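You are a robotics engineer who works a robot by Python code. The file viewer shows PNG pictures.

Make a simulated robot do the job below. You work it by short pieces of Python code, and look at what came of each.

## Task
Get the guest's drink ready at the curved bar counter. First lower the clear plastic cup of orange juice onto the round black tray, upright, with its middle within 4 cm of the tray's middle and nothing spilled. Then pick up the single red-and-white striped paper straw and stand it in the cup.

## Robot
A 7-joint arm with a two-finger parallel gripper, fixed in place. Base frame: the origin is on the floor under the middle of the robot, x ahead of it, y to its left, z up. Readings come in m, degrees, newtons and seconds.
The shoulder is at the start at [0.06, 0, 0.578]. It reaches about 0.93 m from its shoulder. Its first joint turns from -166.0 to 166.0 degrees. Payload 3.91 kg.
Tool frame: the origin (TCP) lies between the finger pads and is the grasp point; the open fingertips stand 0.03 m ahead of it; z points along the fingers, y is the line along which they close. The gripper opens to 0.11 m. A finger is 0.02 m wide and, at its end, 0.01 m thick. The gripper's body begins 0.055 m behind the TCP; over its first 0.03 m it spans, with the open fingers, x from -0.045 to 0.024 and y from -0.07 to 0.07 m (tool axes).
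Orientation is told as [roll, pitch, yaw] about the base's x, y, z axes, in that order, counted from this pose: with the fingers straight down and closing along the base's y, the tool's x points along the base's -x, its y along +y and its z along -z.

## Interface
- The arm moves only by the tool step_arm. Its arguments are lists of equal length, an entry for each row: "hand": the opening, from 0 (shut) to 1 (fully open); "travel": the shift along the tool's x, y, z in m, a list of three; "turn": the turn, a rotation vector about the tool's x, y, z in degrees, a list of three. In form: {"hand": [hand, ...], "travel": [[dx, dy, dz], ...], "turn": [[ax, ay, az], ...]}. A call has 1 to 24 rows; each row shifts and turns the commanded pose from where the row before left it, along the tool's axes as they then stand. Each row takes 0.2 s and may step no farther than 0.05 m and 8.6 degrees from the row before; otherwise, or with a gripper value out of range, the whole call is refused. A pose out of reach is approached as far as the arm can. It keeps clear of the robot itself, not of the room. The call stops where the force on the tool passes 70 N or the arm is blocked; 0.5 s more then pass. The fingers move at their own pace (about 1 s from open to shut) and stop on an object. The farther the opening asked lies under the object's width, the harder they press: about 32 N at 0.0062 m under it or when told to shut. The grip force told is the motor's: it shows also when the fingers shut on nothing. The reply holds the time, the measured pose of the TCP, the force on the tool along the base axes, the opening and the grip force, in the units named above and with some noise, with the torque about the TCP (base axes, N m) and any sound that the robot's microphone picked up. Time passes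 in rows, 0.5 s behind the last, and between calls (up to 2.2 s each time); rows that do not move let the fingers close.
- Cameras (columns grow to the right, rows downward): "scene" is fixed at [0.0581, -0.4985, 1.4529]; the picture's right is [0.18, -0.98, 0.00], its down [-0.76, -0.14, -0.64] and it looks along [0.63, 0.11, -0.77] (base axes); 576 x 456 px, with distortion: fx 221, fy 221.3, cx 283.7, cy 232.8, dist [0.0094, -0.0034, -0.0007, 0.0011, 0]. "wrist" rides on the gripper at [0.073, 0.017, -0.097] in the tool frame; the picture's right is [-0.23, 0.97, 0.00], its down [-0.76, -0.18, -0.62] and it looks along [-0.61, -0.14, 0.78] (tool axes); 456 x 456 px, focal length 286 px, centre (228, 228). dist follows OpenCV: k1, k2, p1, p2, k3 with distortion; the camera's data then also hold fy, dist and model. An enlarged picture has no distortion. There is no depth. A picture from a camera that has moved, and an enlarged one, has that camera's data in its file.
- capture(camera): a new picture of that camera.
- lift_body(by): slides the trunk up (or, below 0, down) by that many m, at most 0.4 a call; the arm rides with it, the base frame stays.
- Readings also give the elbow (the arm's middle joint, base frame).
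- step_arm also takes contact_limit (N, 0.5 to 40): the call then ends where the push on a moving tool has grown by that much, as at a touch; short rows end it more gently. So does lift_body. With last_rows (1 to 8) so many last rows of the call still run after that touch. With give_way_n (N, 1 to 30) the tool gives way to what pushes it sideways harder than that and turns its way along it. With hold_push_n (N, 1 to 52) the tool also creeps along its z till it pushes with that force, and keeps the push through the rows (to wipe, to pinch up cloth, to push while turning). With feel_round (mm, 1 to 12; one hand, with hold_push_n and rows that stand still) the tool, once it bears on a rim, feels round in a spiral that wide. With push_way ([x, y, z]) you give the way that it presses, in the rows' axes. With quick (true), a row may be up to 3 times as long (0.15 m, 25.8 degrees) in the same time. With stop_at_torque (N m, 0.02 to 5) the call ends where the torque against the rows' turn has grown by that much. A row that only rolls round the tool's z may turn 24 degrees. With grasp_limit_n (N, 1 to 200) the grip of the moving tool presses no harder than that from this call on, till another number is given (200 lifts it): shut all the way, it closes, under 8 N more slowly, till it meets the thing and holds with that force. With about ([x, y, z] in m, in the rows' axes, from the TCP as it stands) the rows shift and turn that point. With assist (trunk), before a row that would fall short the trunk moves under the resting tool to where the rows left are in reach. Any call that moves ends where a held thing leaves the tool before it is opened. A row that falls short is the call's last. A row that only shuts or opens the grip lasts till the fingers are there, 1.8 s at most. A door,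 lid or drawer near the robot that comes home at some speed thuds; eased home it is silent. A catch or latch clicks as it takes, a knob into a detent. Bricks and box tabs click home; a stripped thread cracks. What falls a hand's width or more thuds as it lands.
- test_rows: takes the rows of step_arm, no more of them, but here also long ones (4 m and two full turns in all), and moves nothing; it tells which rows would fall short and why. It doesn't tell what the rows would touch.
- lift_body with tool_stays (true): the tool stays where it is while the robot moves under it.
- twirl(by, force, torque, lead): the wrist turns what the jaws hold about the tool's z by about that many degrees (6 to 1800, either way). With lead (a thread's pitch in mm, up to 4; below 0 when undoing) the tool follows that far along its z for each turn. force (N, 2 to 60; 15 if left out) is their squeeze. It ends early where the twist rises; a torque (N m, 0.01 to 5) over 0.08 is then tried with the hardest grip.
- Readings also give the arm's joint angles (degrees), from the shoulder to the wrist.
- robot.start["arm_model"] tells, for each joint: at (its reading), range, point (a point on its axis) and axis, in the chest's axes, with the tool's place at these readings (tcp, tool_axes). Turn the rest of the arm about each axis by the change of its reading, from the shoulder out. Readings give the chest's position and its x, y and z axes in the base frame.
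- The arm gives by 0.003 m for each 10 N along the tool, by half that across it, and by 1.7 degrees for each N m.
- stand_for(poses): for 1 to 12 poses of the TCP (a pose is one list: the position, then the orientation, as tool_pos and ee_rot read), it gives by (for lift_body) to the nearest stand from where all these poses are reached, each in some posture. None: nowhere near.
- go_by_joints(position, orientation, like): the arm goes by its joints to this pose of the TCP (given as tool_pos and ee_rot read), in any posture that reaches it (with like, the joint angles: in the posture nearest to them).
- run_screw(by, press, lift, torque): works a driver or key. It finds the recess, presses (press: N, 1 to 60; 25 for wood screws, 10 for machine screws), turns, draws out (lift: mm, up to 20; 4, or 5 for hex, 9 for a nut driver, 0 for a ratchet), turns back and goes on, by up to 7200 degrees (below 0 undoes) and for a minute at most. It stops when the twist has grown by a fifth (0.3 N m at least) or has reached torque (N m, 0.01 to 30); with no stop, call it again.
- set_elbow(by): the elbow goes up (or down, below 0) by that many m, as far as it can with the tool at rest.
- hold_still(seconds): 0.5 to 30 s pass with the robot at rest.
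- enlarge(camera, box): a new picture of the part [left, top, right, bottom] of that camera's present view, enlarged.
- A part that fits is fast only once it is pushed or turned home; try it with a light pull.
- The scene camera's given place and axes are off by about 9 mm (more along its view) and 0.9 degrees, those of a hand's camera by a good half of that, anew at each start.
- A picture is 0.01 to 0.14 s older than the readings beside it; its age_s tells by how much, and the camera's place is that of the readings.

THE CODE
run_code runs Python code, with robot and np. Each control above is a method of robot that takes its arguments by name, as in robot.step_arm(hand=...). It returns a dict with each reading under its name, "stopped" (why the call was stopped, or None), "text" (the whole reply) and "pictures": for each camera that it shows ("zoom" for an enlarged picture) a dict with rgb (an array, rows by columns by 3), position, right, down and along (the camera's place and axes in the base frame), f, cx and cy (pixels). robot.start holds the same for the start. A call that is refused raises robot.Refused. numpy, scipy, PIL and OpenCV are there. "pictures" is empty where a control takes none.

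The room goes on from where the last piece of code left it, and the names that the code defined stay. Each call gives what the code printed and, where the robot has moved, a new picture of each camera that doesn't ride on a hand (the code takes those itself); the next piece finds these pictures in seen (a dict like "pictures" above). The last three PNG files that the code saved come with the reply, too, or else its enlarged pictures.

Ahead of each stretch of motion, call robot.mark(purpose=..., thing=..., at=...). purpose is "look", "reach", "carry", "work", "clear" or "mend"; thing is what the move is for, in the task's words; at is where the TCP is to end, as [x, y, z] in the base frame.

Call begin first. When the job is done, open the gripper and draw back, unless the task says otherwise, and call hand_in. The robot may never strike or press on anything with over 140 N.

Request:
begin()

```text
The code runs in /workdir/runs/start0.
t: 0.0
tool_pos: [0.2879, 0.1594, 0.8312]
ee_rot: [-0.1, 0.1, 0.0]
ft_force: [-0.7, -0.8, -0.1]
ft_torque: [-0.01, -0.03, -0.01]
gripper_width: 0.1098
grip_force: 0.1
joint angles: [-18.0, -15.3, 11.9, 96.6, 3.2, 98.3, 30.0]
elbow: [-0.0043, -0.0105, 0.9522]
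trunk travel left (down, up): [-0.133, 0.057]
chest position: [-0.0001, 0.0014, 0.5779]
chest axes: [[1.0, 0.0, -0.0001], [0.0, 1.0, -0.0016], [0.0001, 0.0016, 1.0]]
at 0 s; pictures: scene
```

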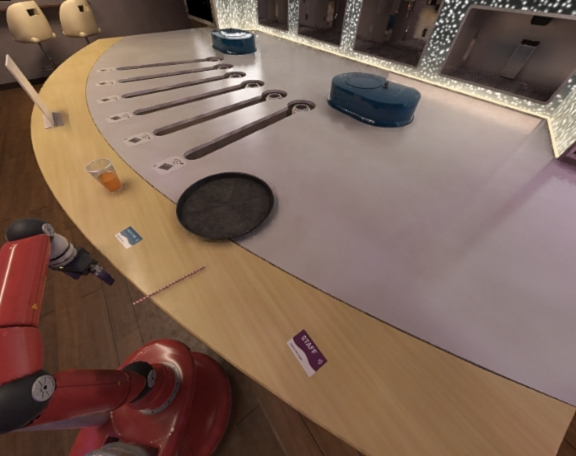

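```python
from PIL import Image
print({k:v for k,v in robot.start.items() if k not in('pictures',)})
for k,p in robot.start['pictures'].items():
    print(k,{a:b for a,b in p.items() if a!='rgb'})
w=robot.capture(camera='wrist')
print(w['text'])
def save(p,name,s=1):
    im=Image.fromarray(np.asarray(p['rgb']).astype(np.uint8))
    if s!=1: im=im.resize((int(im.width*s),int(im.height*s)),Image.LANCZOS)
    im.save(name)
w0=w['pictures']['wrist']
save(w0,'w0.png',2)
z1=robot.enlarge(camera='scene',box=[65,135,145,215])['pictures']['zoom']
print({a:b for a,b in z1.items() if a!='rgb'}, z1['rgb'].shape)
save(z1,'z1.png')
save(robot.start['pictures']['scene'],'s0.png',2)
```

```text
{'stopped': None, 'text': 't: 0.0\ntool_pos: [0.2879, 0.1594, 0.8312]\nee_rot: [-0.1, 0.1, 0.0]\nft_force: [-0.7, -0.8, -0.1]\nft_torque: [-0.01, -0.03, -0.01]\ngripper_width: 0.1098\ngrip_force: 0.1\njoint angles: [-18.0, -15.3, 11.9, 96.6, 3.2, 98.3, 30.0]\nelbow: [-0.0043, -0.0105, 0.9522]\ntrunk travel left (down, up): [-0.133, 0.057]\nchest position: [-0.0001, 0.0014, 0.5779]\nchest axes: [[1.0, 0.0, -0.0001], [0.0, 1.0, -0.0016], [0.0001, 0.0016, 1.0]]', 't': 0.0, 'tool_pos': [0.2879, 0.1594, 0.8312], 'ee_rot': [-0.1, 0.1, 0.0], 'ft_force': [-0.7, -0.8, -0.1], 'ft_torque': [-0.01, -0.03, -0.01], 'gripper_width': 0.1098, 'grip_force': 0.1, 'joint angles': [-18.0, -15.3, 11.9, 96.6, 3.2, 98.3, 30.0], 'elbow': [-0.0043, -0.0105, 0.9522], 'trunk travel left (down, up)': [-0.133, 0.057], 'chest position': [-0.0001, 0.0014, 0.5779], 'chest axes': [[1.0, 0.0, -0.0001], [0.0, 1.0, -0.0016], [0.0001, 0.0016, 1.0]], 'arm_model': {'at': [-18.03, -15.31, 11.89, 96.63, 3.18, 98.33, 29.97], 'range': [[-164.0, 164.0], [-84.0, 118.0], [-147.0, 147.0], [2.0, 147.0], [-164.0, 164.0], [-115.0, 115.0], [-172.0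, 172.0]], 'point': [[0.06, -0.0007, -0.1673], [0.0599, -0.0009, 0.0002], [0.0317, -0.0103, 0.1085], [-0.0024, -0.0136, 0.3711], [0.0865, 0.0401, 0.4249], [0.288, 0.1562, 0.4592], [0.288, 0.1563, 0.3892]], 'axis': [[0.0001, 0.0016, -1.0], [-0.3095, 0.9509, 0.0015], [-0.2512, -0.0833, 0.9644], [-0.4918, 0.8691, -0.0531], [0.8571, 0.494, 0.1461], [-0.4996, 0.8663, 0.0018], [0.0001, 0.0022, -1.0]], 'slides': [False, False, False, False, False, False, False], 'tcp': [0.288, 0.1566, 0.2542], 'tool_axes': [[-1.0, 0.0, -0.0001], [0.0, 1.0, 0.0022], [0.0001, 0.0022, -1.0]]}}
scene {'position': array([ 0.0581, -0.4985,  1.4529]), 'right': array([ 0.1783, -0.984 ,  0.    ]), 'down': array([-0.7551, -0.1368, -0.6411]), 'along': array([ 0.6309,  0.1143, -0.7674]), 'f': 221.0, 'cx': 283.7, 'cy': 232.8, 'fy': 221.3, 'dist': array([ 0.0094, -0.0034, -0.0007,  0.0011,  0.    ]), 'model': 'radial', 'age_s': 0.117}
wrist {'position': array([0.2144, 0.1761, 0.9283]), 'right': array([ 2.276e-01,  9.737e-01, -4.000e-04]), 'down': array([ 0.7624, -0.178 ,  0.6222]), 'along': array([ 0.6058, -0.142 , -0.7829]), 'f': 286.0, 'cx': 228.0, 'cy': 228.0, 'age_s': 0.11}
taken
{'position': array([ 0.0581, -0.4985,  1.4529]), 'right': array([ 0.1783, -0.984 ,  0.    ]), 'down': array([-0.7551, -0.1368, -0.6411]), 'along': array([ 0.6309,  0.1143, -0.7674]), 'f': 1260.3, 'cx': 1304.1, 'cy': 554.5, 'age_s': 0.117} (454, 576, 3)
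at 0 s; pictures: w0.png, z1.png, s0.png
```

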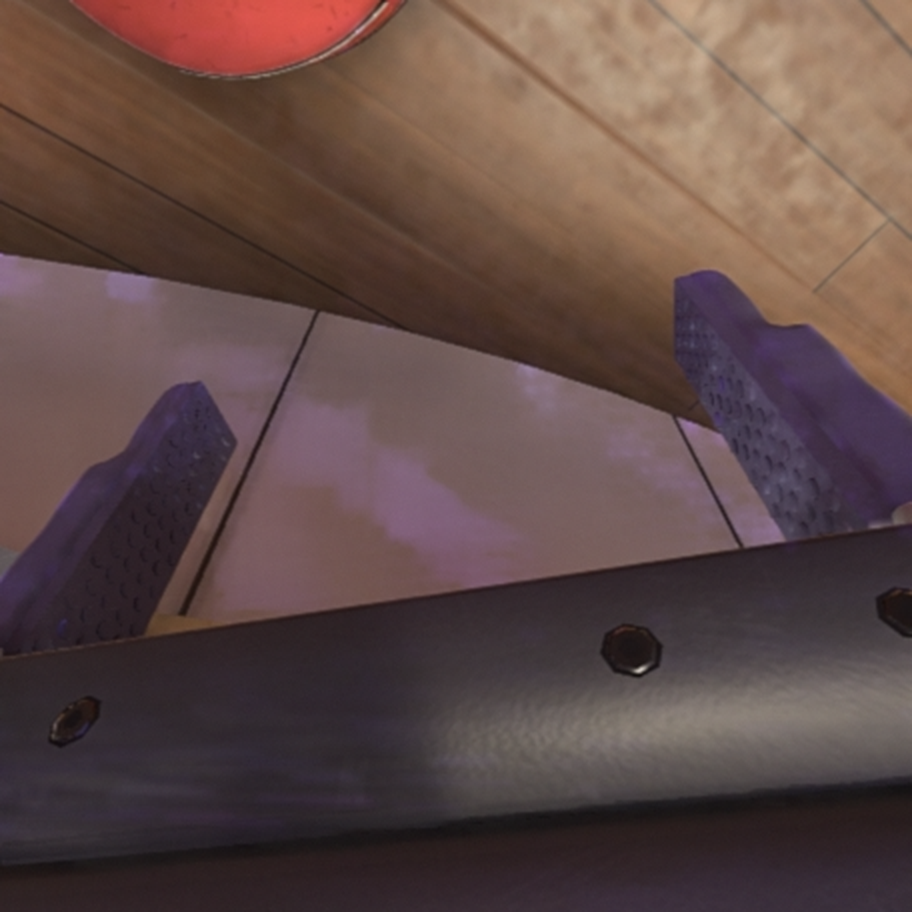

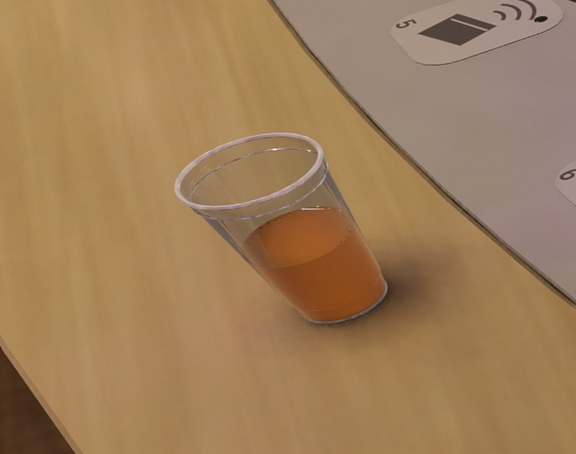

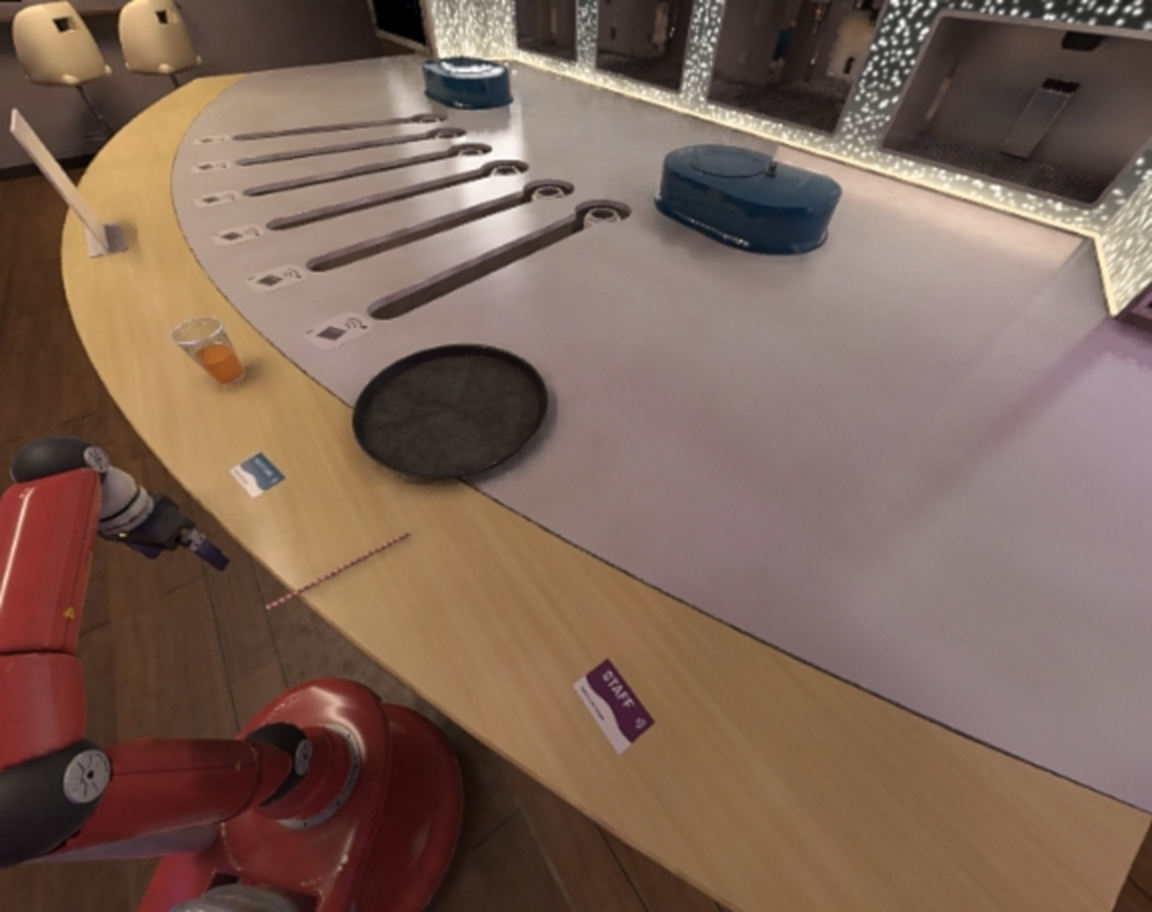

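```python
z2=robot.enlarge(camera='scene',box=[120,250,216,326])['pictures']['zoom'];save(z2,'z2.png',2)
z3=robot.enlarge(camera='scene',box=[260,315,356,391])['pictures']['zoom'];save(z3,'z3.png',2)
z4=robot.enlarge(camera='scene',box=[165,160,285,255])['pictures']['zoom'];save(z4,'z4.png',2)
for z in (z2,z3,z4): print(z['f'],z['cx'],z['cy'],z['rgb'].shape)
```

```text
1324.2 980.3 -102.9 (454, 576, 3)
1327.0 142.9 -492.3 (454, 576, 3)
1060.2 569.4 348.1 (454, 576, 3)
at 0 s; pictures: z2.png, z3.png, z4.png
```

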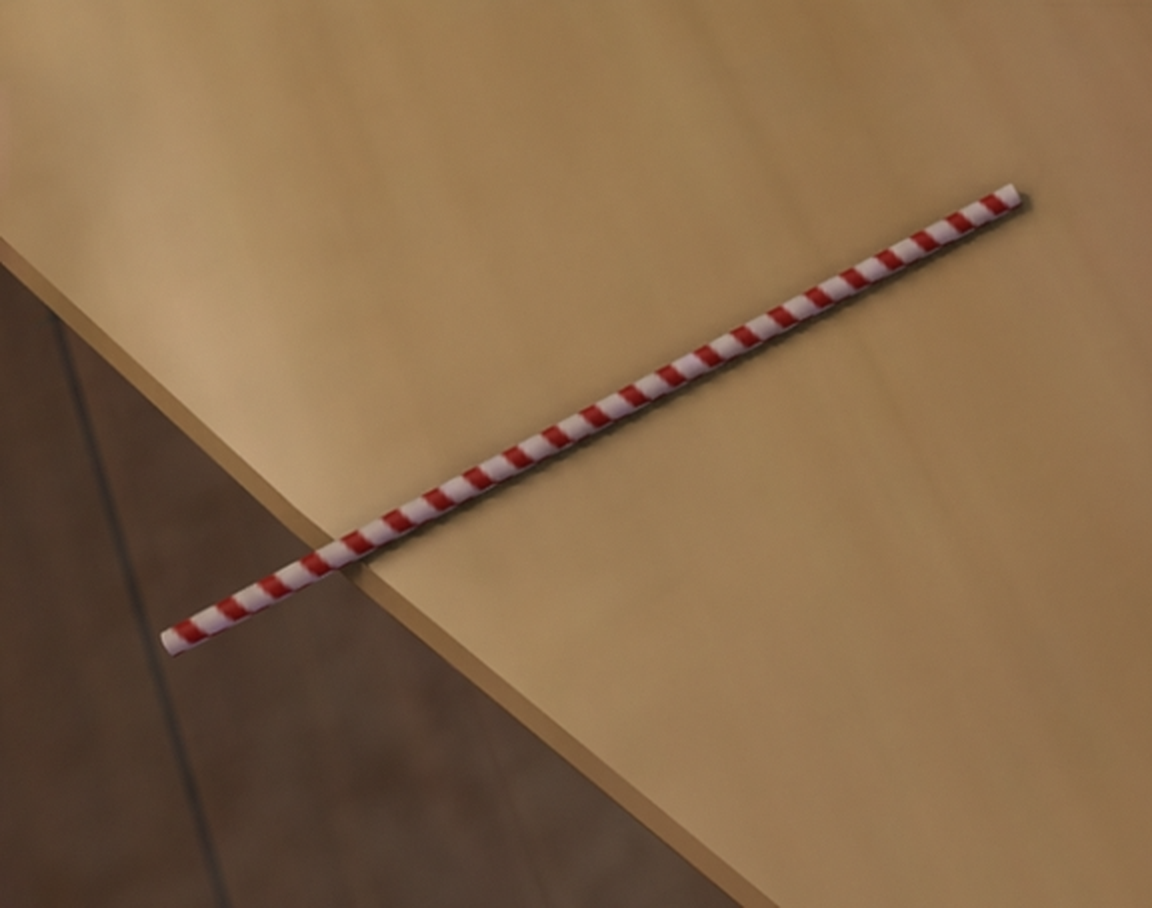

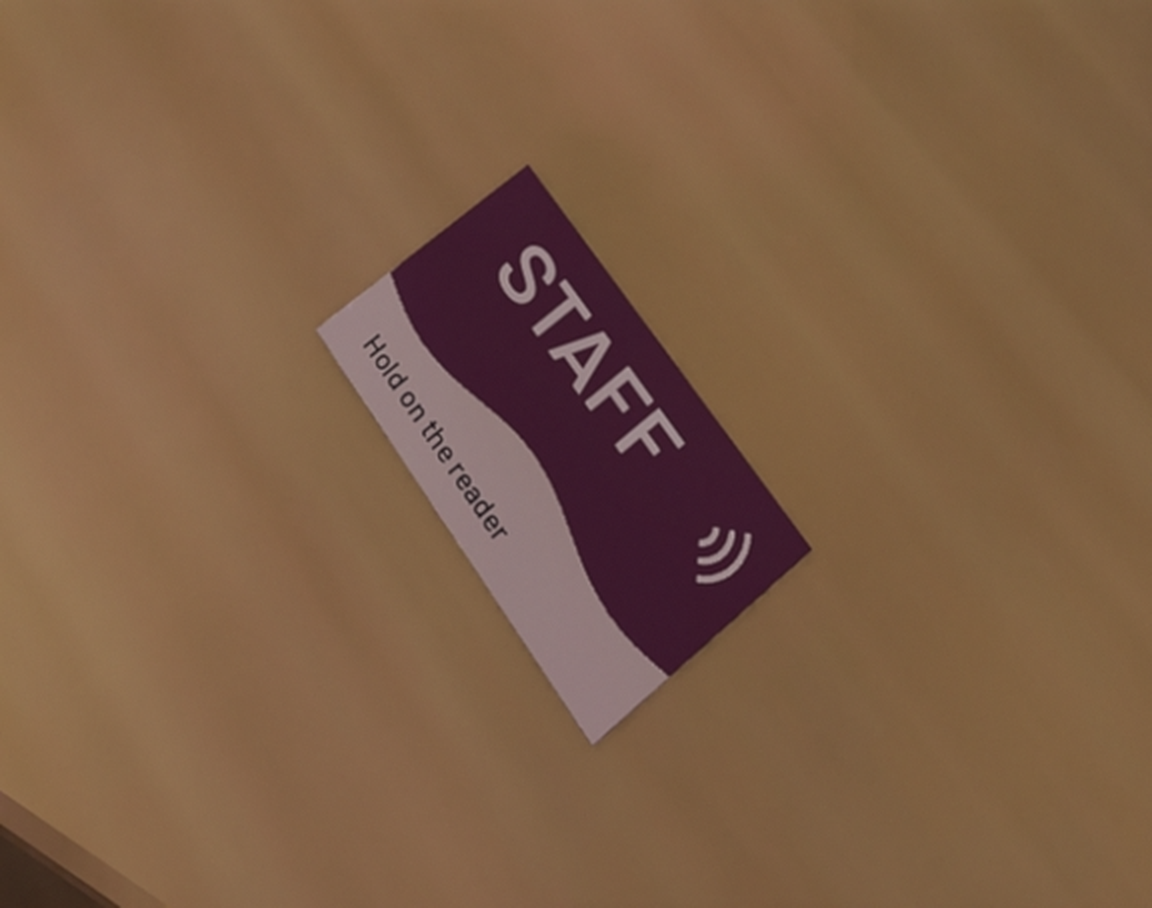

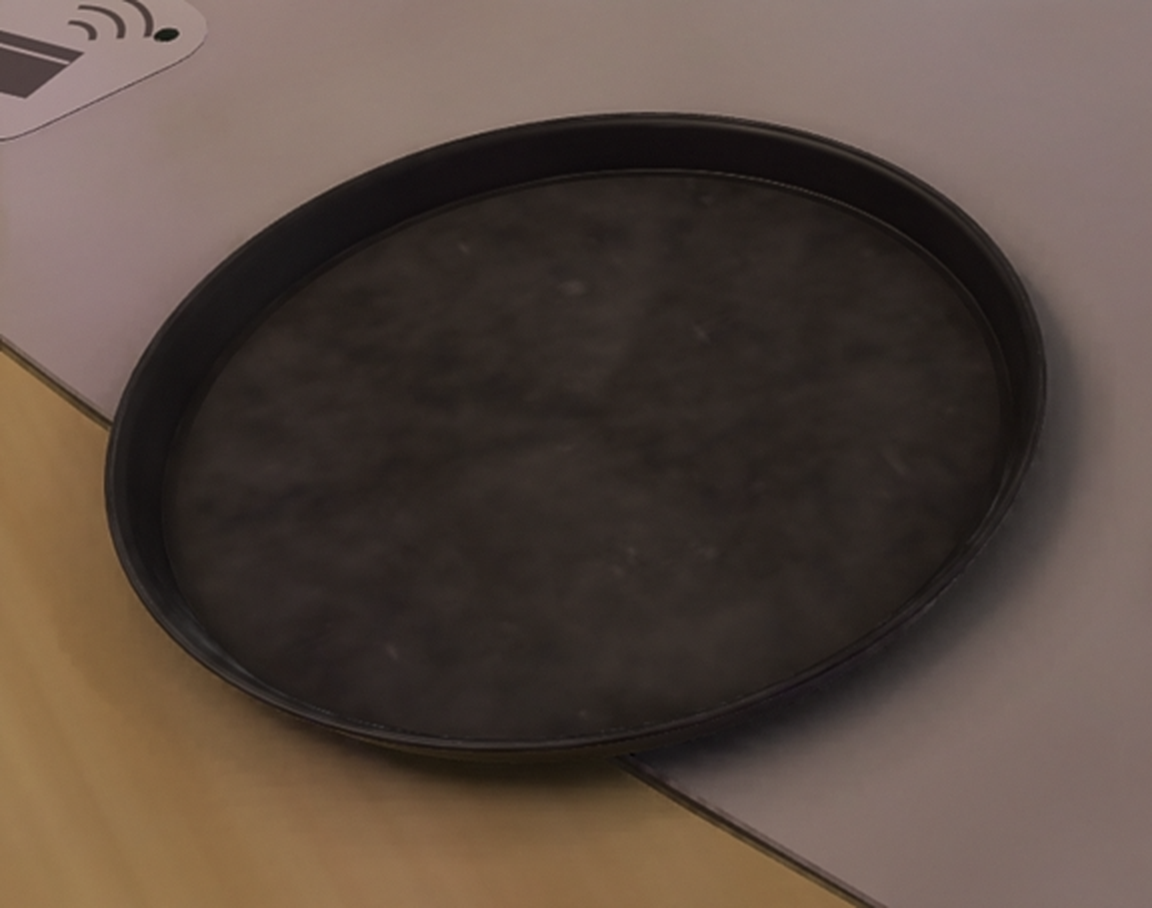

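```python
np.set_printoptions(precision=4,suppress=True)
def ray(p,u,v):
    d=np.array(p['along'])+np.array(p['right'])*(u-p['cx'])/p['f']+np.array(p['down'])*(v-p['cy'])/p.get('fy',p['f'])
    return np.array(p['position']),d/np.linalg.norm(d)
def onz(p,u,v,z):
    o,d=ray(p,u,v); return o+d*(z-o[2])/d[2]
def proj(p,X):
    X=np.atleast_2d(X)-np.array(p['position'])
    a=X@np.array(p['along'])
    return np.c_[p['cx']+p['f']*(X@np.array(p['right']))/a,p['cy']+p.get('fy',p['f'])*(X@np.array(p['down']))/a]
cc=[(528,165),(812,549),(593,745),(317,329)]
for h in (0.8,0.85,0.9,0.95,1.0,1.05):
    P=[onz(z3,u/2,v/2,h) for u,v in cc]
    L=[np.linalg.norm(P[i]-P[(i+1)%4]) for i in range(4)]
    a=onz(z2,168/2,644/2,h+.003);b=onz(z2,1016/2,193/2,h+.003)
    print(h,np.array(L),'straw',a,b,np.linalg.norm(a-b),'cup',onz(z1,343,297,h),'tray',onz(z4,590/2,440/2,h))
```

```text
0.8 [0.0976 0.0615 0.0977 0.0613] straw [ 0.237  -0.0067  0.803 ] [ 0.3993 -0.164   0.803 ] 0.2260356994701129 cup [0.7241 0.4173 0.8   ] tray [ 0.6978 -0.1337  0.8   ]
0.85 [0.0901 0.0568 0.0902 0.0566] straw [ 0.2233 -0.0445  0.853 ] [ 0.3731 -0.1897  0.853 ] 0.2086456625821215 cup [0.6731 0.3471 0.85  ] tray [ 0.6488 -0.1616  0.85  ]
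0.9 [0.0827 0.0521 0.0828 0.0519] straw [ 0.2095 -0.0823  0.903 ] [ 0.3468 -0.2155  0.903 ] 0.19125562569413004 cup [0.6221 0.277  0.9   ] tray [ 0.5998 -0.1896  0.9   ]
0.95 [0.0752 0.0473 0.0753 0.0472] straw [ 0.1957 -0.1202  0.953 ] [ 0.3206 -0.2412  0.953 ] 0.17386558880613856 cup [0.5711 0.2069 0.95  ] tray [ 0.5508 -0.2175  0.95  ]
1.0 [0.0677 0.0426 0.0678 0.0425] straw [ 0.182 -0.158  1.003] [ 0.2943 -0.2669  1.003 ] 0.15647555191814713 cup [0.5201 0.1367 1.    ] tray [ 0.5018 -0.2454  1.    ]
1.05 [0.0602 0.0379 0.0603 0.0378] straw [ 0.1682 -0.1959  1.053 ] [ 0.2681 -0.2927  1.053 ] 0.1390855150301557 cup [0.4691 0.0666 1.05  ] tray [ 0.4529 -0.2734  1.05  ]
at 0 s; pictures: none, as the robot has not moved
```

```python
H=0.881
z5=robot.enlarge(camera='scene',box=[78,152,132,198])['pictures']['zoom'];save(z5,'z5.png',2)
print(z5['f'],z5['cx'],z5['cy'],z5['rgb'].shape)
import cv2
S=robot.start['pictures']['scene']
K=np.array([[S['f'],0,S['cx']],[0,S['fy'],S['cy']],[0,0,1]])
def und(u,v):
    return cv2.undistortPoints(np.array([[[u,v]]],float),K,np.array(S['dist']),P=K)[0,0]
for u,v in [(62,260),(70,320),(110,400),(160,470),(240,545),(300,600),(400,685),(560,800),(700,895)]:
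    print('edge',onz(S,*und(u/2,v/2),H))
print('card',onz(S,*und(258/2,474/2),H),'sign',onz(S,*und(105/2,245/2),H))
z6=robot.enlarge(camera='scene',box=[0,200,140,310])['pictures']['zoom'];save(z6,'z6.png',2)
print(proj(z6,[[0.2879,0.1594,0.8312],[0.2879,0.1594-.06,0.8012],[0.2879,0.1594+.06,0.8012]])*2)
```

```text
2190.4 2054.5 796.1 (454, 576, 3)
edge [0.9991 1.0768 0.881 ]
edge [0.7524 0.7957 0.881 ]
edge [0.5319 0.4781 0.881 ]
edge [0.3972 0.2533 0.881 ]
edge [0.2938 0.0313 0.881 ]
edge [ 0.2329 -0.1017  0.881 ]
edge [ 0.158  -0.2776  0.881 ]
edge [ 0.085  -0.4856  0.881 ]
edge [ 0.0394 -0.6265  0.881 ]
card [0.4187 0.0879 0.881 ] sign [1.0987 1.0365 0.881 ]
[[750.4937 623.2569]
 [937.05   685.3006]
 [667.7257 636.3723]]
at 0 s; pictures: z5.png, z6.png
```

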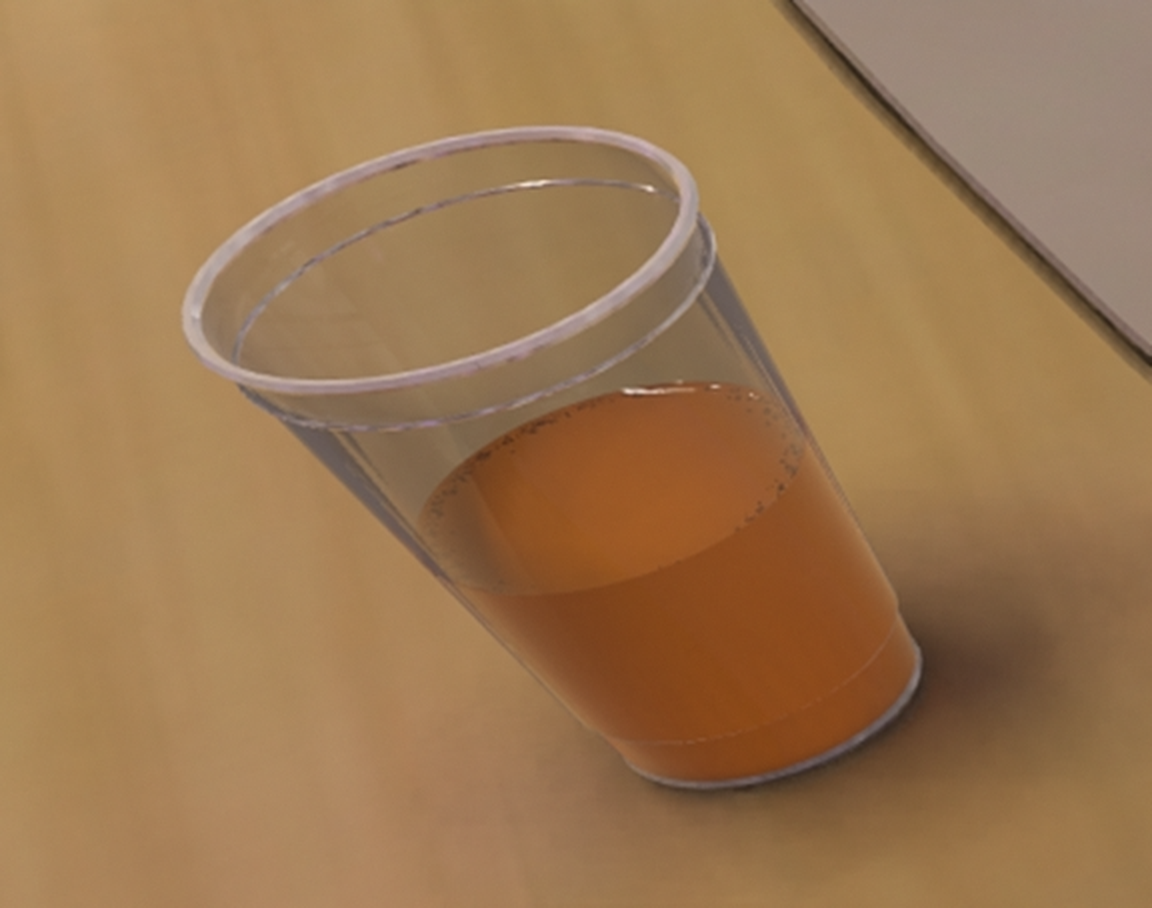

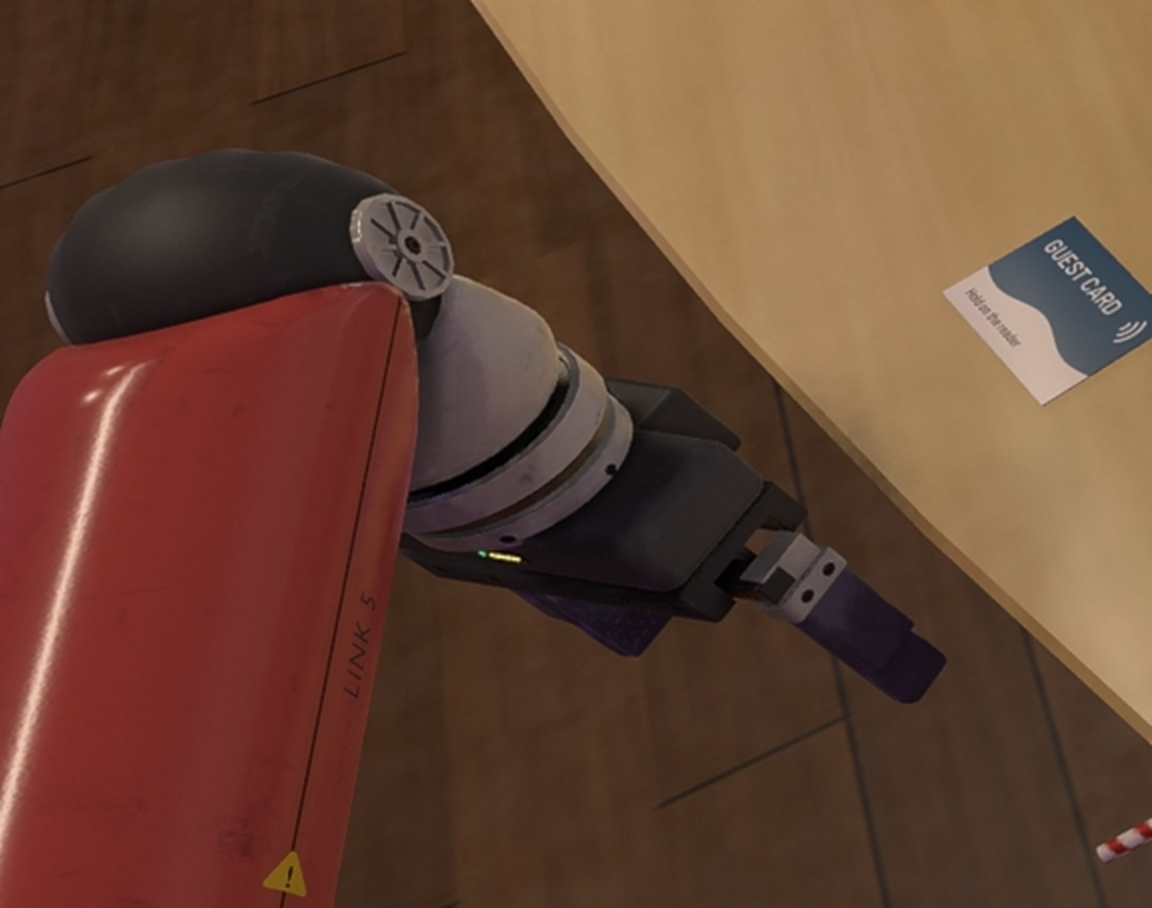

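```python
from scipy.optimize import least_squares
from scipy.spatial.transform import Rotation as Rot, Slerp
def fitc(P):
    P=np.array(P)[:,:2]
    r=least_squares(lambda q:np.linalg.norm(P-q[:2],axis=1)-q[2],[*P.mean(0),0.05]);return r.x,np.abs(r.fun).max()
rim=[(183,320),(200,272),(260,218),(350,170),(450,137),(550,126),(630,137),(685,170),(698,205),(680,250),(620,305),(530,352),(430,383),(330,394),(250,385),(200,358)]
base=[(625,760),(660,783),(710,790),(780,780),(850,750),(900,713),(922,672)]
liq=[(422,520),(470,465),(540,422),(620,393),(700,384),(770,398),(805,440),(780,495),(700,553),(600,588),(520,596),(450,578)]
print(fitc([onz(z5,u/2,v/2,H) for u,v in base]))
for h in (0.09,0.1,0.105,0.11,0.115,0.12):
    print(h,fitc([onz(z5,u/2,v/2,H+h) for u,v in rim]))
for h in (0.045,0.05,0.055,0.06):
    print('liq',h,fitc([onz(z5,u/2,v/2,H+h) for u,v in liq]))
trim=[(105,480),(135,370),(230,258),(360,178),(500,130),(660,112),(820,137),(950,205),(1025,295),(1046,385),(1015,500),(920,612),(780,700),(620,745),(480,752),(330,728),(200,665),(125,570)]
tfl=[(165,500),(200,385),(300,275),(450,203),(650,170),(800,190),(920,255),(995,350),(1005,420)]
for h in (0.015,0.02,0.025,0.03): print('tray',h,fitc([onz(z4,u/2,v/2,H+h) for u,v in trim]))
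print(fitc([onz(z4,u/2,v/2,H+.004) for u,v in tfl]))
```

```text
(array([0.6402, 0.3016, 0.0278]), np.float64(0.00025344161329357573))
0.09 (array([0.6582, 0.3266, 0.0446]), np.float64(0.0016853140060198862))
0.1 (array([0.6457, 0.3095, 0.0437]), np.float64(0.0016503417292899752))
0.105 (array([0.6395, 0.301 , 0.0432]), np.float64(0.0016328555911288706))
0.11 (array([0.6333, 0.2924, 0.0428]), np.float64(0.001615369452822847))
0.115 (array([0.6271, 0.2838, 0.0423]), np.float64(0.0015978833144348684))
0.12 (array([0.6208, 0.2753, 0.0418]), np.float64(0.0015803971762993474))
liq 0.045 (array([0.6488, 0.3135, 0.0343]), np.float64(0.0008538925468290631))
liq 0.05 (array([0.6432, 0.3058, 0.034 ]), np.float64(0.0008457895620648179))
liq 0.055 (array([0.6376, 0.2981, 0.0337]), np.float64(0.0008376865769934641))
liq 0.06 (array([0.632 , 0.2904, 0.0334]), np.float64(0.0008295835921525649))
tray 0.015 (array([ 0.6309, -0.1762,  0.18  ]), np.float64(0.002586948380233406))
tray 0.02 (array([ 0.6258, -0.1791,  0.1784]), np.float64(0.002563722053098183))
tray 0.025 (array([ 0.6206, -0.182 ,  0.1768]), np.float64(0.002540495724608266))
tray 0.03 (array([ 0.6155, -0.1849,  0.1752]), np.float64(0.0025172693969738036))
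(array([ 0.6255, -0.1778,  0.161 ]), np.float64(0.0020585074895090316))
at 0 s; pictures: none, as the robot has not moved
```

```python
from scipy.interpolate import CubicSpline, PchipInterpolator
R0=np.diag([-1.,1,-1])
def Rof(rpy): return Rot.from_euler('xyz',rpy,degrees=True).as_matrix()@R0
def rpyof(R): return Rot.from_matrix(R@R0.T).as_euler('xyz',degrees=True)
def Rht(head,tilt): return Rof([0,-(90-tilt),head])   # tilt: fingers below horizontal
last=robot.start
def cur(): return np.array(last['tool_pos']),Rof(last['ee_rot'])
def rows_from(poses,p0=None,Rs=None):
    if p0 is None: p0,Rs=cur()
    T=[];U=[]
    for p,R in poses:
        T.append((Rs.T@(p-p0)).tolist());U.append(Rot.from_matrix(Rs.T@R).as_rotvec(degrees=True).tolist())
        p0,Rs=p,R
    return T,U
def ease(n):
    t=np.arange(1,n+1)/n
    return 0.5-0.5*np.cos(np.pi*t)
def bez(C,s):
    C=[np.array(c,float) for c in C]
    while len(C)>1: C=[a*(1-s)+b*s for a,b in zip(C[:-1],C[1:])]
    return C[0]
def path(ctrl,R1,n,p0=None,Rs=None,rs=lambda s:s):
    if p0 is None: p0,Rs=cur()
    sl=Slerp([0,1],Rot.from_matrix([Rs,R1]))
    return [(bez([p0]+list(ctrl),s),sl(float(np.clip(rs(s),0,1))).as_matrix()) for s in ease(n)]
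def run(poses,hand,**kw):
    global last
    T,U=rows_from(poses)
    h=list(hand) if np.ndim(hand) else [hand]*len(T)
    last=robot.step_arm(hand=[float(x) for x in h],travel=T,turn=U,**kw)
    print(last['text']);return last
cup=np.array([0.640,0.302]);tray=np.array([0.626,-0.179])
Rg=Rht(27.5,30);print(Rg)
G=np.r_[cup,H+0.075]-0.012*Rg[:,2]
PRE=G-0.11*Rg[:,2]-[0,0,0.02]
Rp=Rht(-17.5,30);PL=np.r_[tray,H+0.079]-0.012*Rp[:,2]
print(G,PRE,PL)
print(robot.stand_for(poses=[[*G,*rpyof(Rg)],[*PRE,*rpyof(Rg)],[*PL,*rpyof(Rp)],[*(G+[0,0,.07]),*rpyof(Rg)],[0.32,-0.17,H+.03,0,0,-44],[0.6,-0.17,H+.3,0,-85,-17]]))
p0,Rs=cur()
ps=path([p0+[0,0,0.2],PRE+[-0.15,-0.06,0.04],PRE],Rg,16)
T,U=rows_from(ps+[(G,Rg)])
print(robot.test_rows(hand=[1]*len(T),travel=T,turn=U))
print(proj(z6,w0['position'])*2)
z7=robot.enlarge(camera='scene',box=[0,210,290,456])['pictures']['zoom'];save(z7,'z7.png',2)
am=robot.start['arm_model']
print(proj(z7,np.array(am['point'])+[0,0.0014,0.5779])*2, z7['f'])
```

```text
[[-0.4435 -0.4617  0.7682]
 [-0.2309  0.887   0.3999]
 [-0.866  -0.     -0.5   ]]
[0.6308 0.2972 0.962 ] [0.5463 0.2532 0.997 ] [ 0.6161 -0.1759  0.966 ]
{'stopped': None, 'text': 'by: None', 'by': None, 'pictures': {}}
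{'stopped': None, 'text': 'every row is in reach', 'every row is in reach': '', 'pictures': {}}
[[331.7051 667.3626]]
[[617.6776 650.9836]
 [535.7955 631.381 ]
 [452.3139 659.6716]
 [ 97.8248 691.9927]
 [ 75.5453 453.3845]
 [170.543   88.2567]
 [253.1211 149.3999]] 406.9
at 0 s; pictures: scene, z7.png
```

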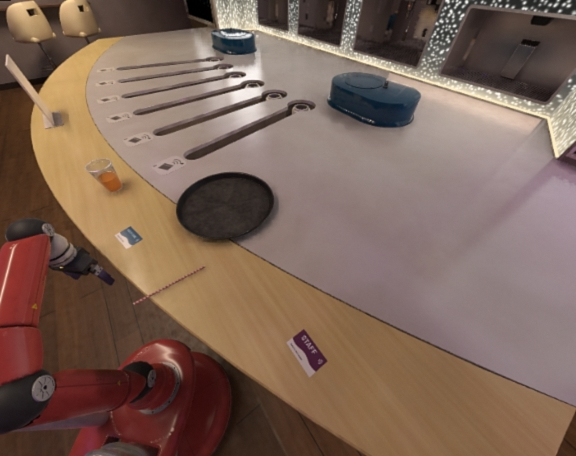

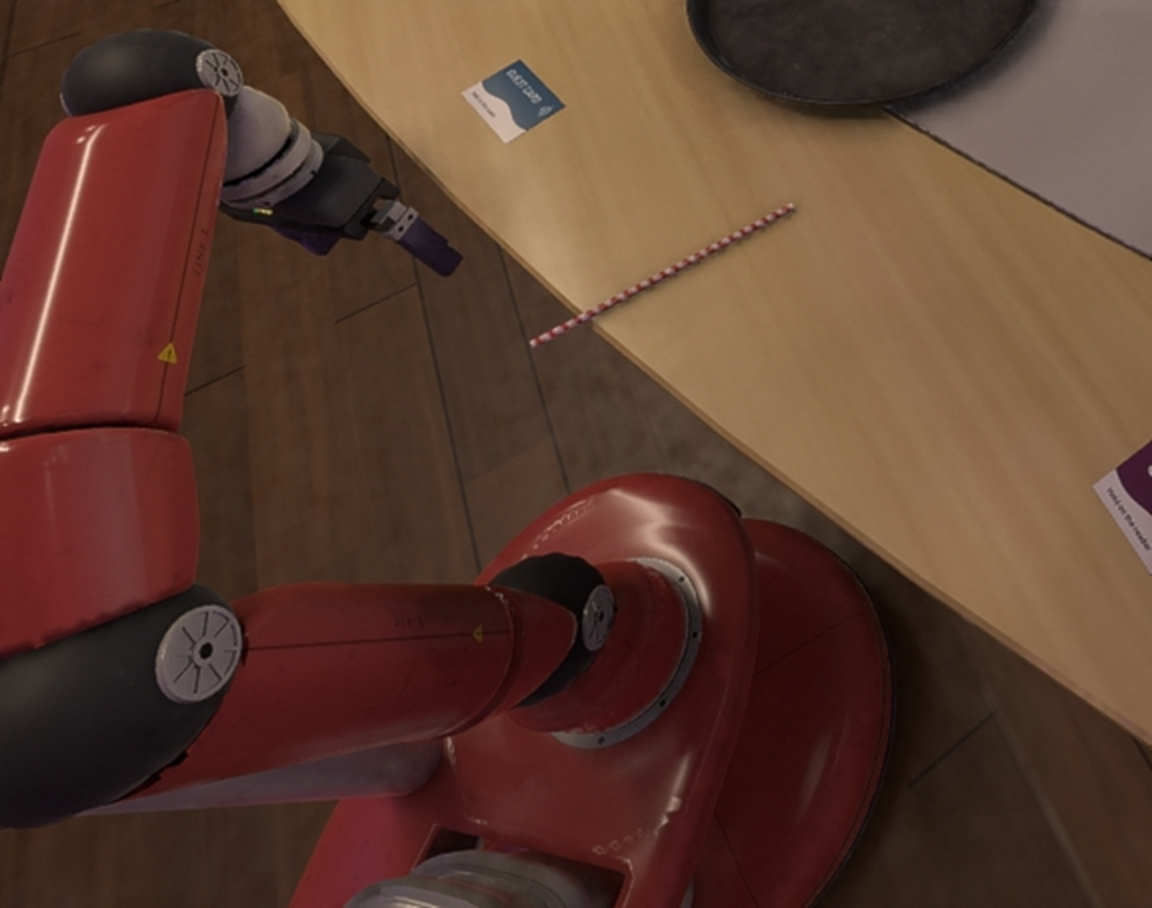

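```python
def fk(q,chest=(0,0.0014,0.5779)):
    R=np.eye(3);t=np.zeros(3);pts=[]
    for i in range(7):
        p=np.array(am['point'][i]);a=np.array(am['axis'][i]);a/=np.linalg.norm(a)
        pts.append(R@p+t+chest)
        Ri=Rot.from_rotvec(a*np.radians(q[i]-am['at'][i])).as_matrix()
        t=R@(p-Ri@p)+t;R=R@Ri
    return R@np.array(am['tcp'])+t+chest,R@np.array(am['tool_axes']).T,np.array(pts)
lo,hi=np.array(am['range']).T
def ik(p,R,q0,cz=0.5779):
    def f(q):
        a,b,_=fk(q,(0,0.0014,cz))
        return np.r_[(a-p)*100,Rot.from_matrix(b.T@R).as_rotvec()*30,(q-q0)*0.001]
    r=least_squares(f,np.clip(q0,lo+.1,hi-.1),bounds=(lo,hi));return r.x,np.abs(r.fun[:6]).max()
tests={'G':(G,Rg),'PRE':(PRE,Rg),'Gup':(G+[0,0,.06],Rg),'PLup':(PL+[0,0,.06],Rp),'PL':(PL,Rp),'straw':(np.array([0.32,-0.17,H+.03]),Rht(-44,90)),'strawup':(np.array([0.32,-0.17,H+.1]),Rht(-44,90)),'over':(np.array([0.6,-0.17,H+.3]),Rht(-17,5)),'in':(np.array([0.6,-0.17,H+.16]),Rht(-17,5))}
q=np.array(am['at'])
for k,(p,R) in tests.items():
    print(k,robot.stand_for(poses=[[*p,*rpyof(R)]])['by'])
    for cz in (0.5779,0.633):
        q,e=ik(p,R,q,cz);pts=fk(q,(0,0.0014,cz))[2];print('   ',cz,q.round(0),round(e,3),'elbow',pts[3],'wrist',pts[5])
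```

```text
G 0.0
    0.5779 [-19.  18.  13.  55.  -8.  48.   4.] 0.0 elbow [0.1978 0.0565 0.9237] wrist [0.4733 0.2153 1.0645]
    0.633 [-18.  14.  13.  70.  -7.  37.   4.] 0.0 elbow [0.179  0.047  0.9871] wrist [0.4733 0.2153 1.0645]
PRE 0.0
    0.5779 [-16.   3.  13.  68.  -2.  49.   1.] 0.0 elbow [0.1119 0.0233 0.9501] wrist [0.3888 0.1713 1.0995]
    0.633 [-15.  -0.  12.  81.   0.  39.  -0.] 0.0 elbow [0.0911 0.0167 1.0079] wrist [0.3888 0.1713 1.0995]
Gup None
    0.5779 [-25.  28.   8.  27.  -7.  66.   2.] 0.001 elbow [0.2461 0.0915 0.8922] wrist [0.4733 0.2153 1.1245]
    0.633 [-22.  18.   8.  54.  -5.  49.   2.] 0.0 elbow [0.1976 0.0623 0.9779] wrist [0.4733 0.2153 1.1245]
PLup 0.0
    0.5779 [ 11.  12. -10.  50.   4.  57.  -2.] 0.0 elbow [ 0.1731 -0.0283  0.9358] wrist [ 0.4468 -0.1225  1.1285]
    0.633 [10.  7. -9. 68.  2. 45. -2.] 0.0 elbow [ 0.1402 -0.02    1.0003] wrist [ 0.4468 -0.1225  1.1285]
PL 0.0
    0.5779 [10.  7. -9. 69.  2. 44. -1.] 0.0 elbow [ 0.1382 -0.0196  0.9456] wrist [ 0.4468 -0.1225  1.0685]
    0.633 [ 9.  4. -9. 82.  2. 34. -1.] 0.0 elbow [ 0.122  -0.0162  1.004 ] wrist [ 0.4468 -0.1225  1.0685]
straw 0.0
    0.5779 [ 16.  -6. -15.  74.  -2. 111.  13.] 0.0 elbow [ 0.0574 -0.0094  0.9543] wrist [ 0.3201 -0.17    1.116 ]
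    0.633 [ 16.  -9. -14.  87.  -2. 102.  14.] 0.0 elbow [ 0.0348 -0.0025  1.0087] wrist [ 0.3201 -0.17    1.116 ]
strawup None
    0.5779 [ 34.  -4.   1.  64.  -0. 115.  11.] 2.577 elbow [ 0.0699 -0.0062  0.9542] wrist [ 0.3048 -0.16    1.1595]
    0.633 [ 34.  -4.   1.  70.  -0. 114.  11.] 0.0 elbow [ 0.0695 -0.0059  1.0093] wrist [ 0.3201 -0.17    1.186 ]
over None
    0.5779 [20. 18.  6. 26. -4. 51.  0.] 0.0 elbow [ 0.2023 -0.0485  0.923 ] wrist [ 0.4047 -0.1103  1.1989]
    0.633 [22.  6.  6. 56. -1. 33. -0.] 0.0 elbow [ 0.1311 -0.0254  1.0018] wrist [ 0.4047 -0.1103  1.1989]
in 0.0
    0.5779 [23. -1.  5. 80.  3. 16. -3.] 0.0 elbow [ 0.0893 -0.0089  0.9531] wrist [ 0.4047 -0.1103  1.0589]
    0.633 [21. -3.  3. 91.  7.  7. -7.] 0.0 elbow [ 0.0771 -0.0047  1.0091] wrist [ 0.4047 -0.1103  1.0589]
at 0 s; pictures: scene
```

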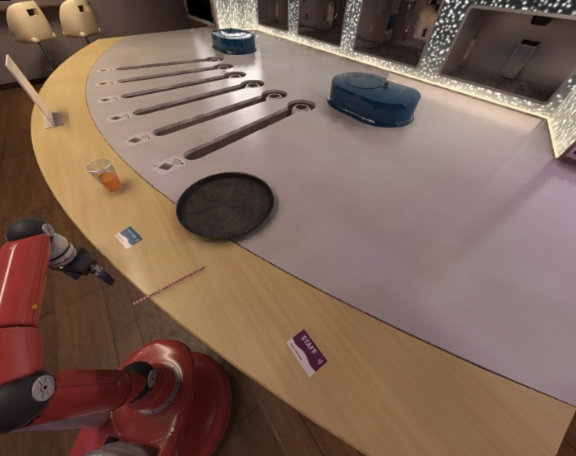

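```python
robot.mark(purpose='reach',thing='cup of orange juice',at=G.tolist())
last=robot.lift_body(by=0.055);print(last['text'])
p0,Rs=cur()
ps=path([p0+[0,0,0.15],PRE+[-0.16,-0.08,0.05],PRE],Rg,15)
for p,R in ps:
    tips=[p+R@np.array([x,y,0.03]) for x in(-.01,.01) for y in(-.068,.068)]
    print(p,min(t[2] for t in tips).round(3),max(t[0]-(0.2938+(t[1]-0.0313)*0.466) for t in tips).round(3))
T,U=rows_from(ps)
t=robot.test_rows(hand=[1]*len(T),travel=T,turn=U);print(t['text'],np.linalg.norm(T,axis=1).max(),np.linalg.norm(U,axis=1).max())
if 'every row' in t['text'] and not last['stopped']:
    run(ps,1)
    w1=robot.capture(camera='wrist')['pictures']['wrist'];save(w1,'w1.png',2)
```

```text
t: 1.3
tool_pos: [0.287, 0.1594, 0.8852]
ee_rot: [-0.1, 0.1, 0.0]
ft_force: [-0.3, 0.5, -0.6]
ft_torque: [-0.01, -0.01, -0.02]
gripper_width: 0.1098
grip_force: 0.0
joint angles: [-18.0, -15.3, 12.0, 96.6, 3.2, 98.4, 30.0]
elbow: [-0.0047, -0.0121, 1.0027]
trunk travel left (down, up): [-0.188, 0.002]
chest position: [0.0013, 0.0, 0.631]
chest axes: [[1.0, 0.0, -0.0001], [0.0, 1.0, -0.0016], [0.0001, 0.0016, 1.0]]
[0.287  0.1594 0.8901] 0.86 -0.024
[0.2876 0.1595 0.9039] 0.873 -0.022
[0.2897 0.1598 0.9245] 0.892 -0.017
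[0.295  0.1608 0.9486] 0.915 -0.009
[0.305  0.1628 0.973 ] 0.938 0.005
[0.321  0.1665 0.9943] 0.959 0.024
[0.3432 0.1724 1.0104] 0.975 0.048
[0.3713 0.1809 1.0201] 0.985 0.076
[0.4038 0.1918 1.0235] 0.99 0.107
[0.4383 0.2048 1.0217] 0.99 0.139
[0.472  0.2187 1.0164] 0.987 0.168
[0.5021 0.2321 1.0096] 0.982 0.194
[0.5259 0.2432 1.0031] 0.978 0.213
[0.5411 0.2506 0.9986] 0.975 0.225
[0.5463 0.2532 0.997 ] 0.973 0.229
every row is in reach 0.03689989450885657 6.854584021223098
t: 5.3
tool_pos: [0.5467, 0.2518, 0.9986]
ee_rot: [-0.3, -60.1, 27.9]
ft_force: [-0.4, 0.7, -0.2]
ft_torque: [0.0, -0.01, -0.03]
gripper_width: 0.1098
grip_force: 0.0
joint angles: [-19.5, -0.6, 7.7, 80.9, 0.4, 39.5, -0.5]
elbow: [0.0909, 0.0167, 1.0072]
joints allow a turn about the tool's z of: [170.0, -170.0]
trunk travel left (down, up): [-0.188, 0.002]
chest position: [0.0018, 0.0011, 0.6328]
chest axes: [[1.0, 0.0, -0.001], [0.0, 1.0, -0.0018], [0.001, 0.0018, 1.0]]
at 5 s; pictures: scene, w1.png
```

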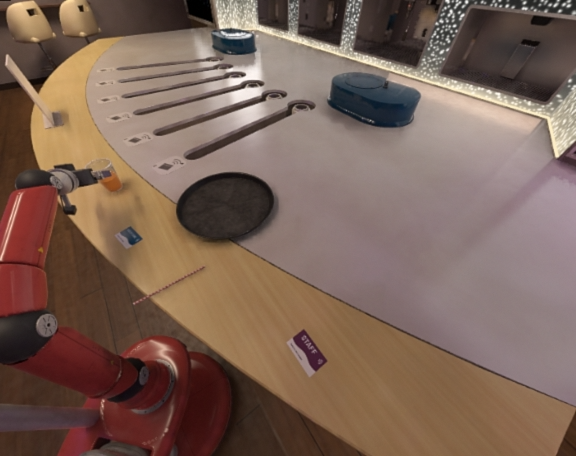

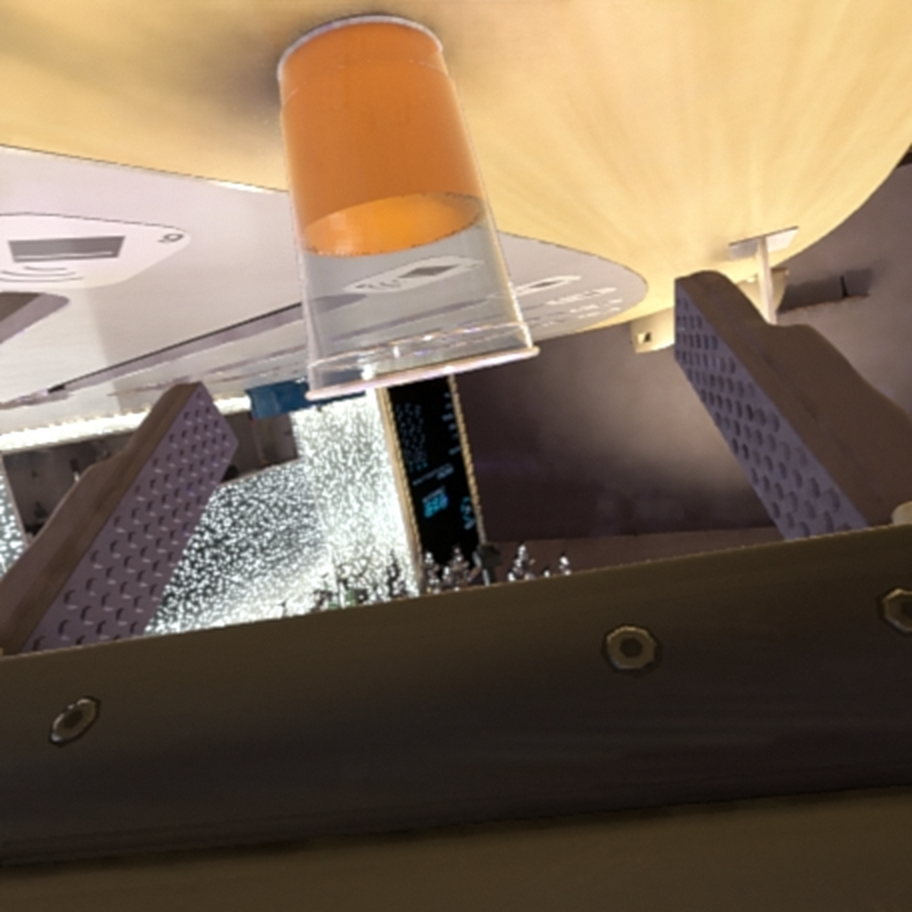

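```python
from PIL import ImageDraw
def circ(c,r,z,n=90):
    a=np.linspace(0,2*np.pi,n);return np.c_[c[0]+r*np.cos(a),c[1]+r*np.sin(a),np.full(n,z)]
def overlay(p,curves,name,s=2):
    im=Image.fromarray(np.asarray(p['rgb']).astype(np.uint8));im=im.resize((im.width*s,im.height*s),Image.LANCZOS);d=ImageDraw.Draw(im)
    for C in curves:
        for u,v in proj(p,C)*s: d.ellipse([u-1,v-1,u+1,v+1],fill=(0,255,0))
    im.save(name)
p,R=cur()
tips=np.array([p+R@np.array([x,y,0.03]) for x in np.linspace(-.01,.01,7) for y in(-.055,.055)])
overlay(w1,[circ(cup,.0278,H),circ(cup,.0432,H+.105),circ(cup,.034,H+.0527),tips],'o1.png')
z8=robot.enlarge(camera='scene',box=[10,140,140,240])['pictures']['zoom'];overlay(z8,[tips,np.array([w1['position']])],'z8.png')
print(w1['position'])
```

```text
[0.4297 0.2099 0.9851]
at 5 s; pictures: o1.png, z8.png
```

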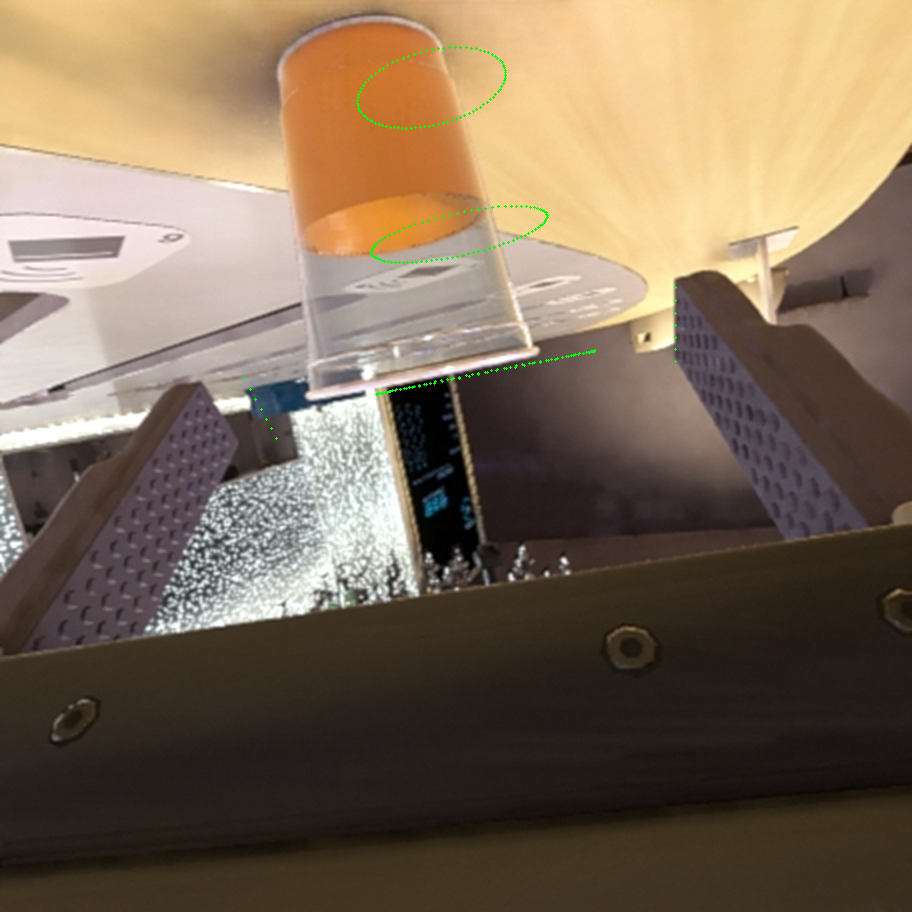

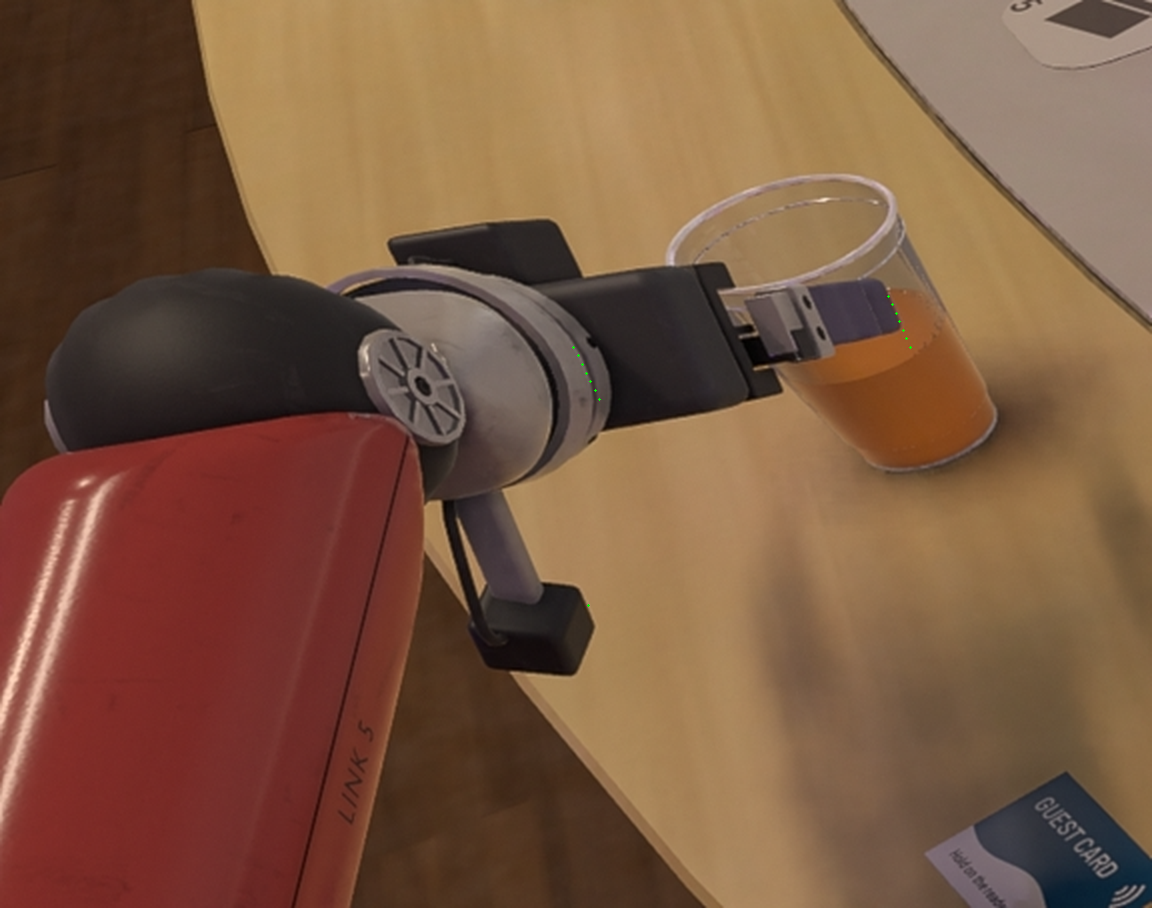

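```python
pose1=cur()
wa=robot.enlarge(camera='wrist',box=[0,180,150,330])['pictures']['zoom'];save(wa,'wa.png',2)
wb=robot.enlarge(camera='wrist',box=[306,125,456,275])['pictures']['zoom'];save(wb,'wb.png',2)
wc=robot.enlarge(camera='wrist',box=[100,0,310,210])['pictures']['zoom'];save(wc,'wc.png',2)
for z in (wa,wb,wc): print(z['f'],z['cx'],z['cy'],z['rgb'].shape,z['position'],z['along'])
```

```text
869.5 693.1 145.9 (456, 456, 3) [0.4297 0.2099 0.9851] [0.935  0.3275 0.136 ]
869.5 -237.1 313.1 (456, 456, 3) [0.4297 0.2099 0.9851] [0.935  0.3275 0.136 ]
621.0 277.9 495.1 (456, 456, 3) [0.4297 0.2099 0.9851] [0.935  0.3275 0.136 ]
at 5 s; pictures: wa.png, wb.png, wc.png
```

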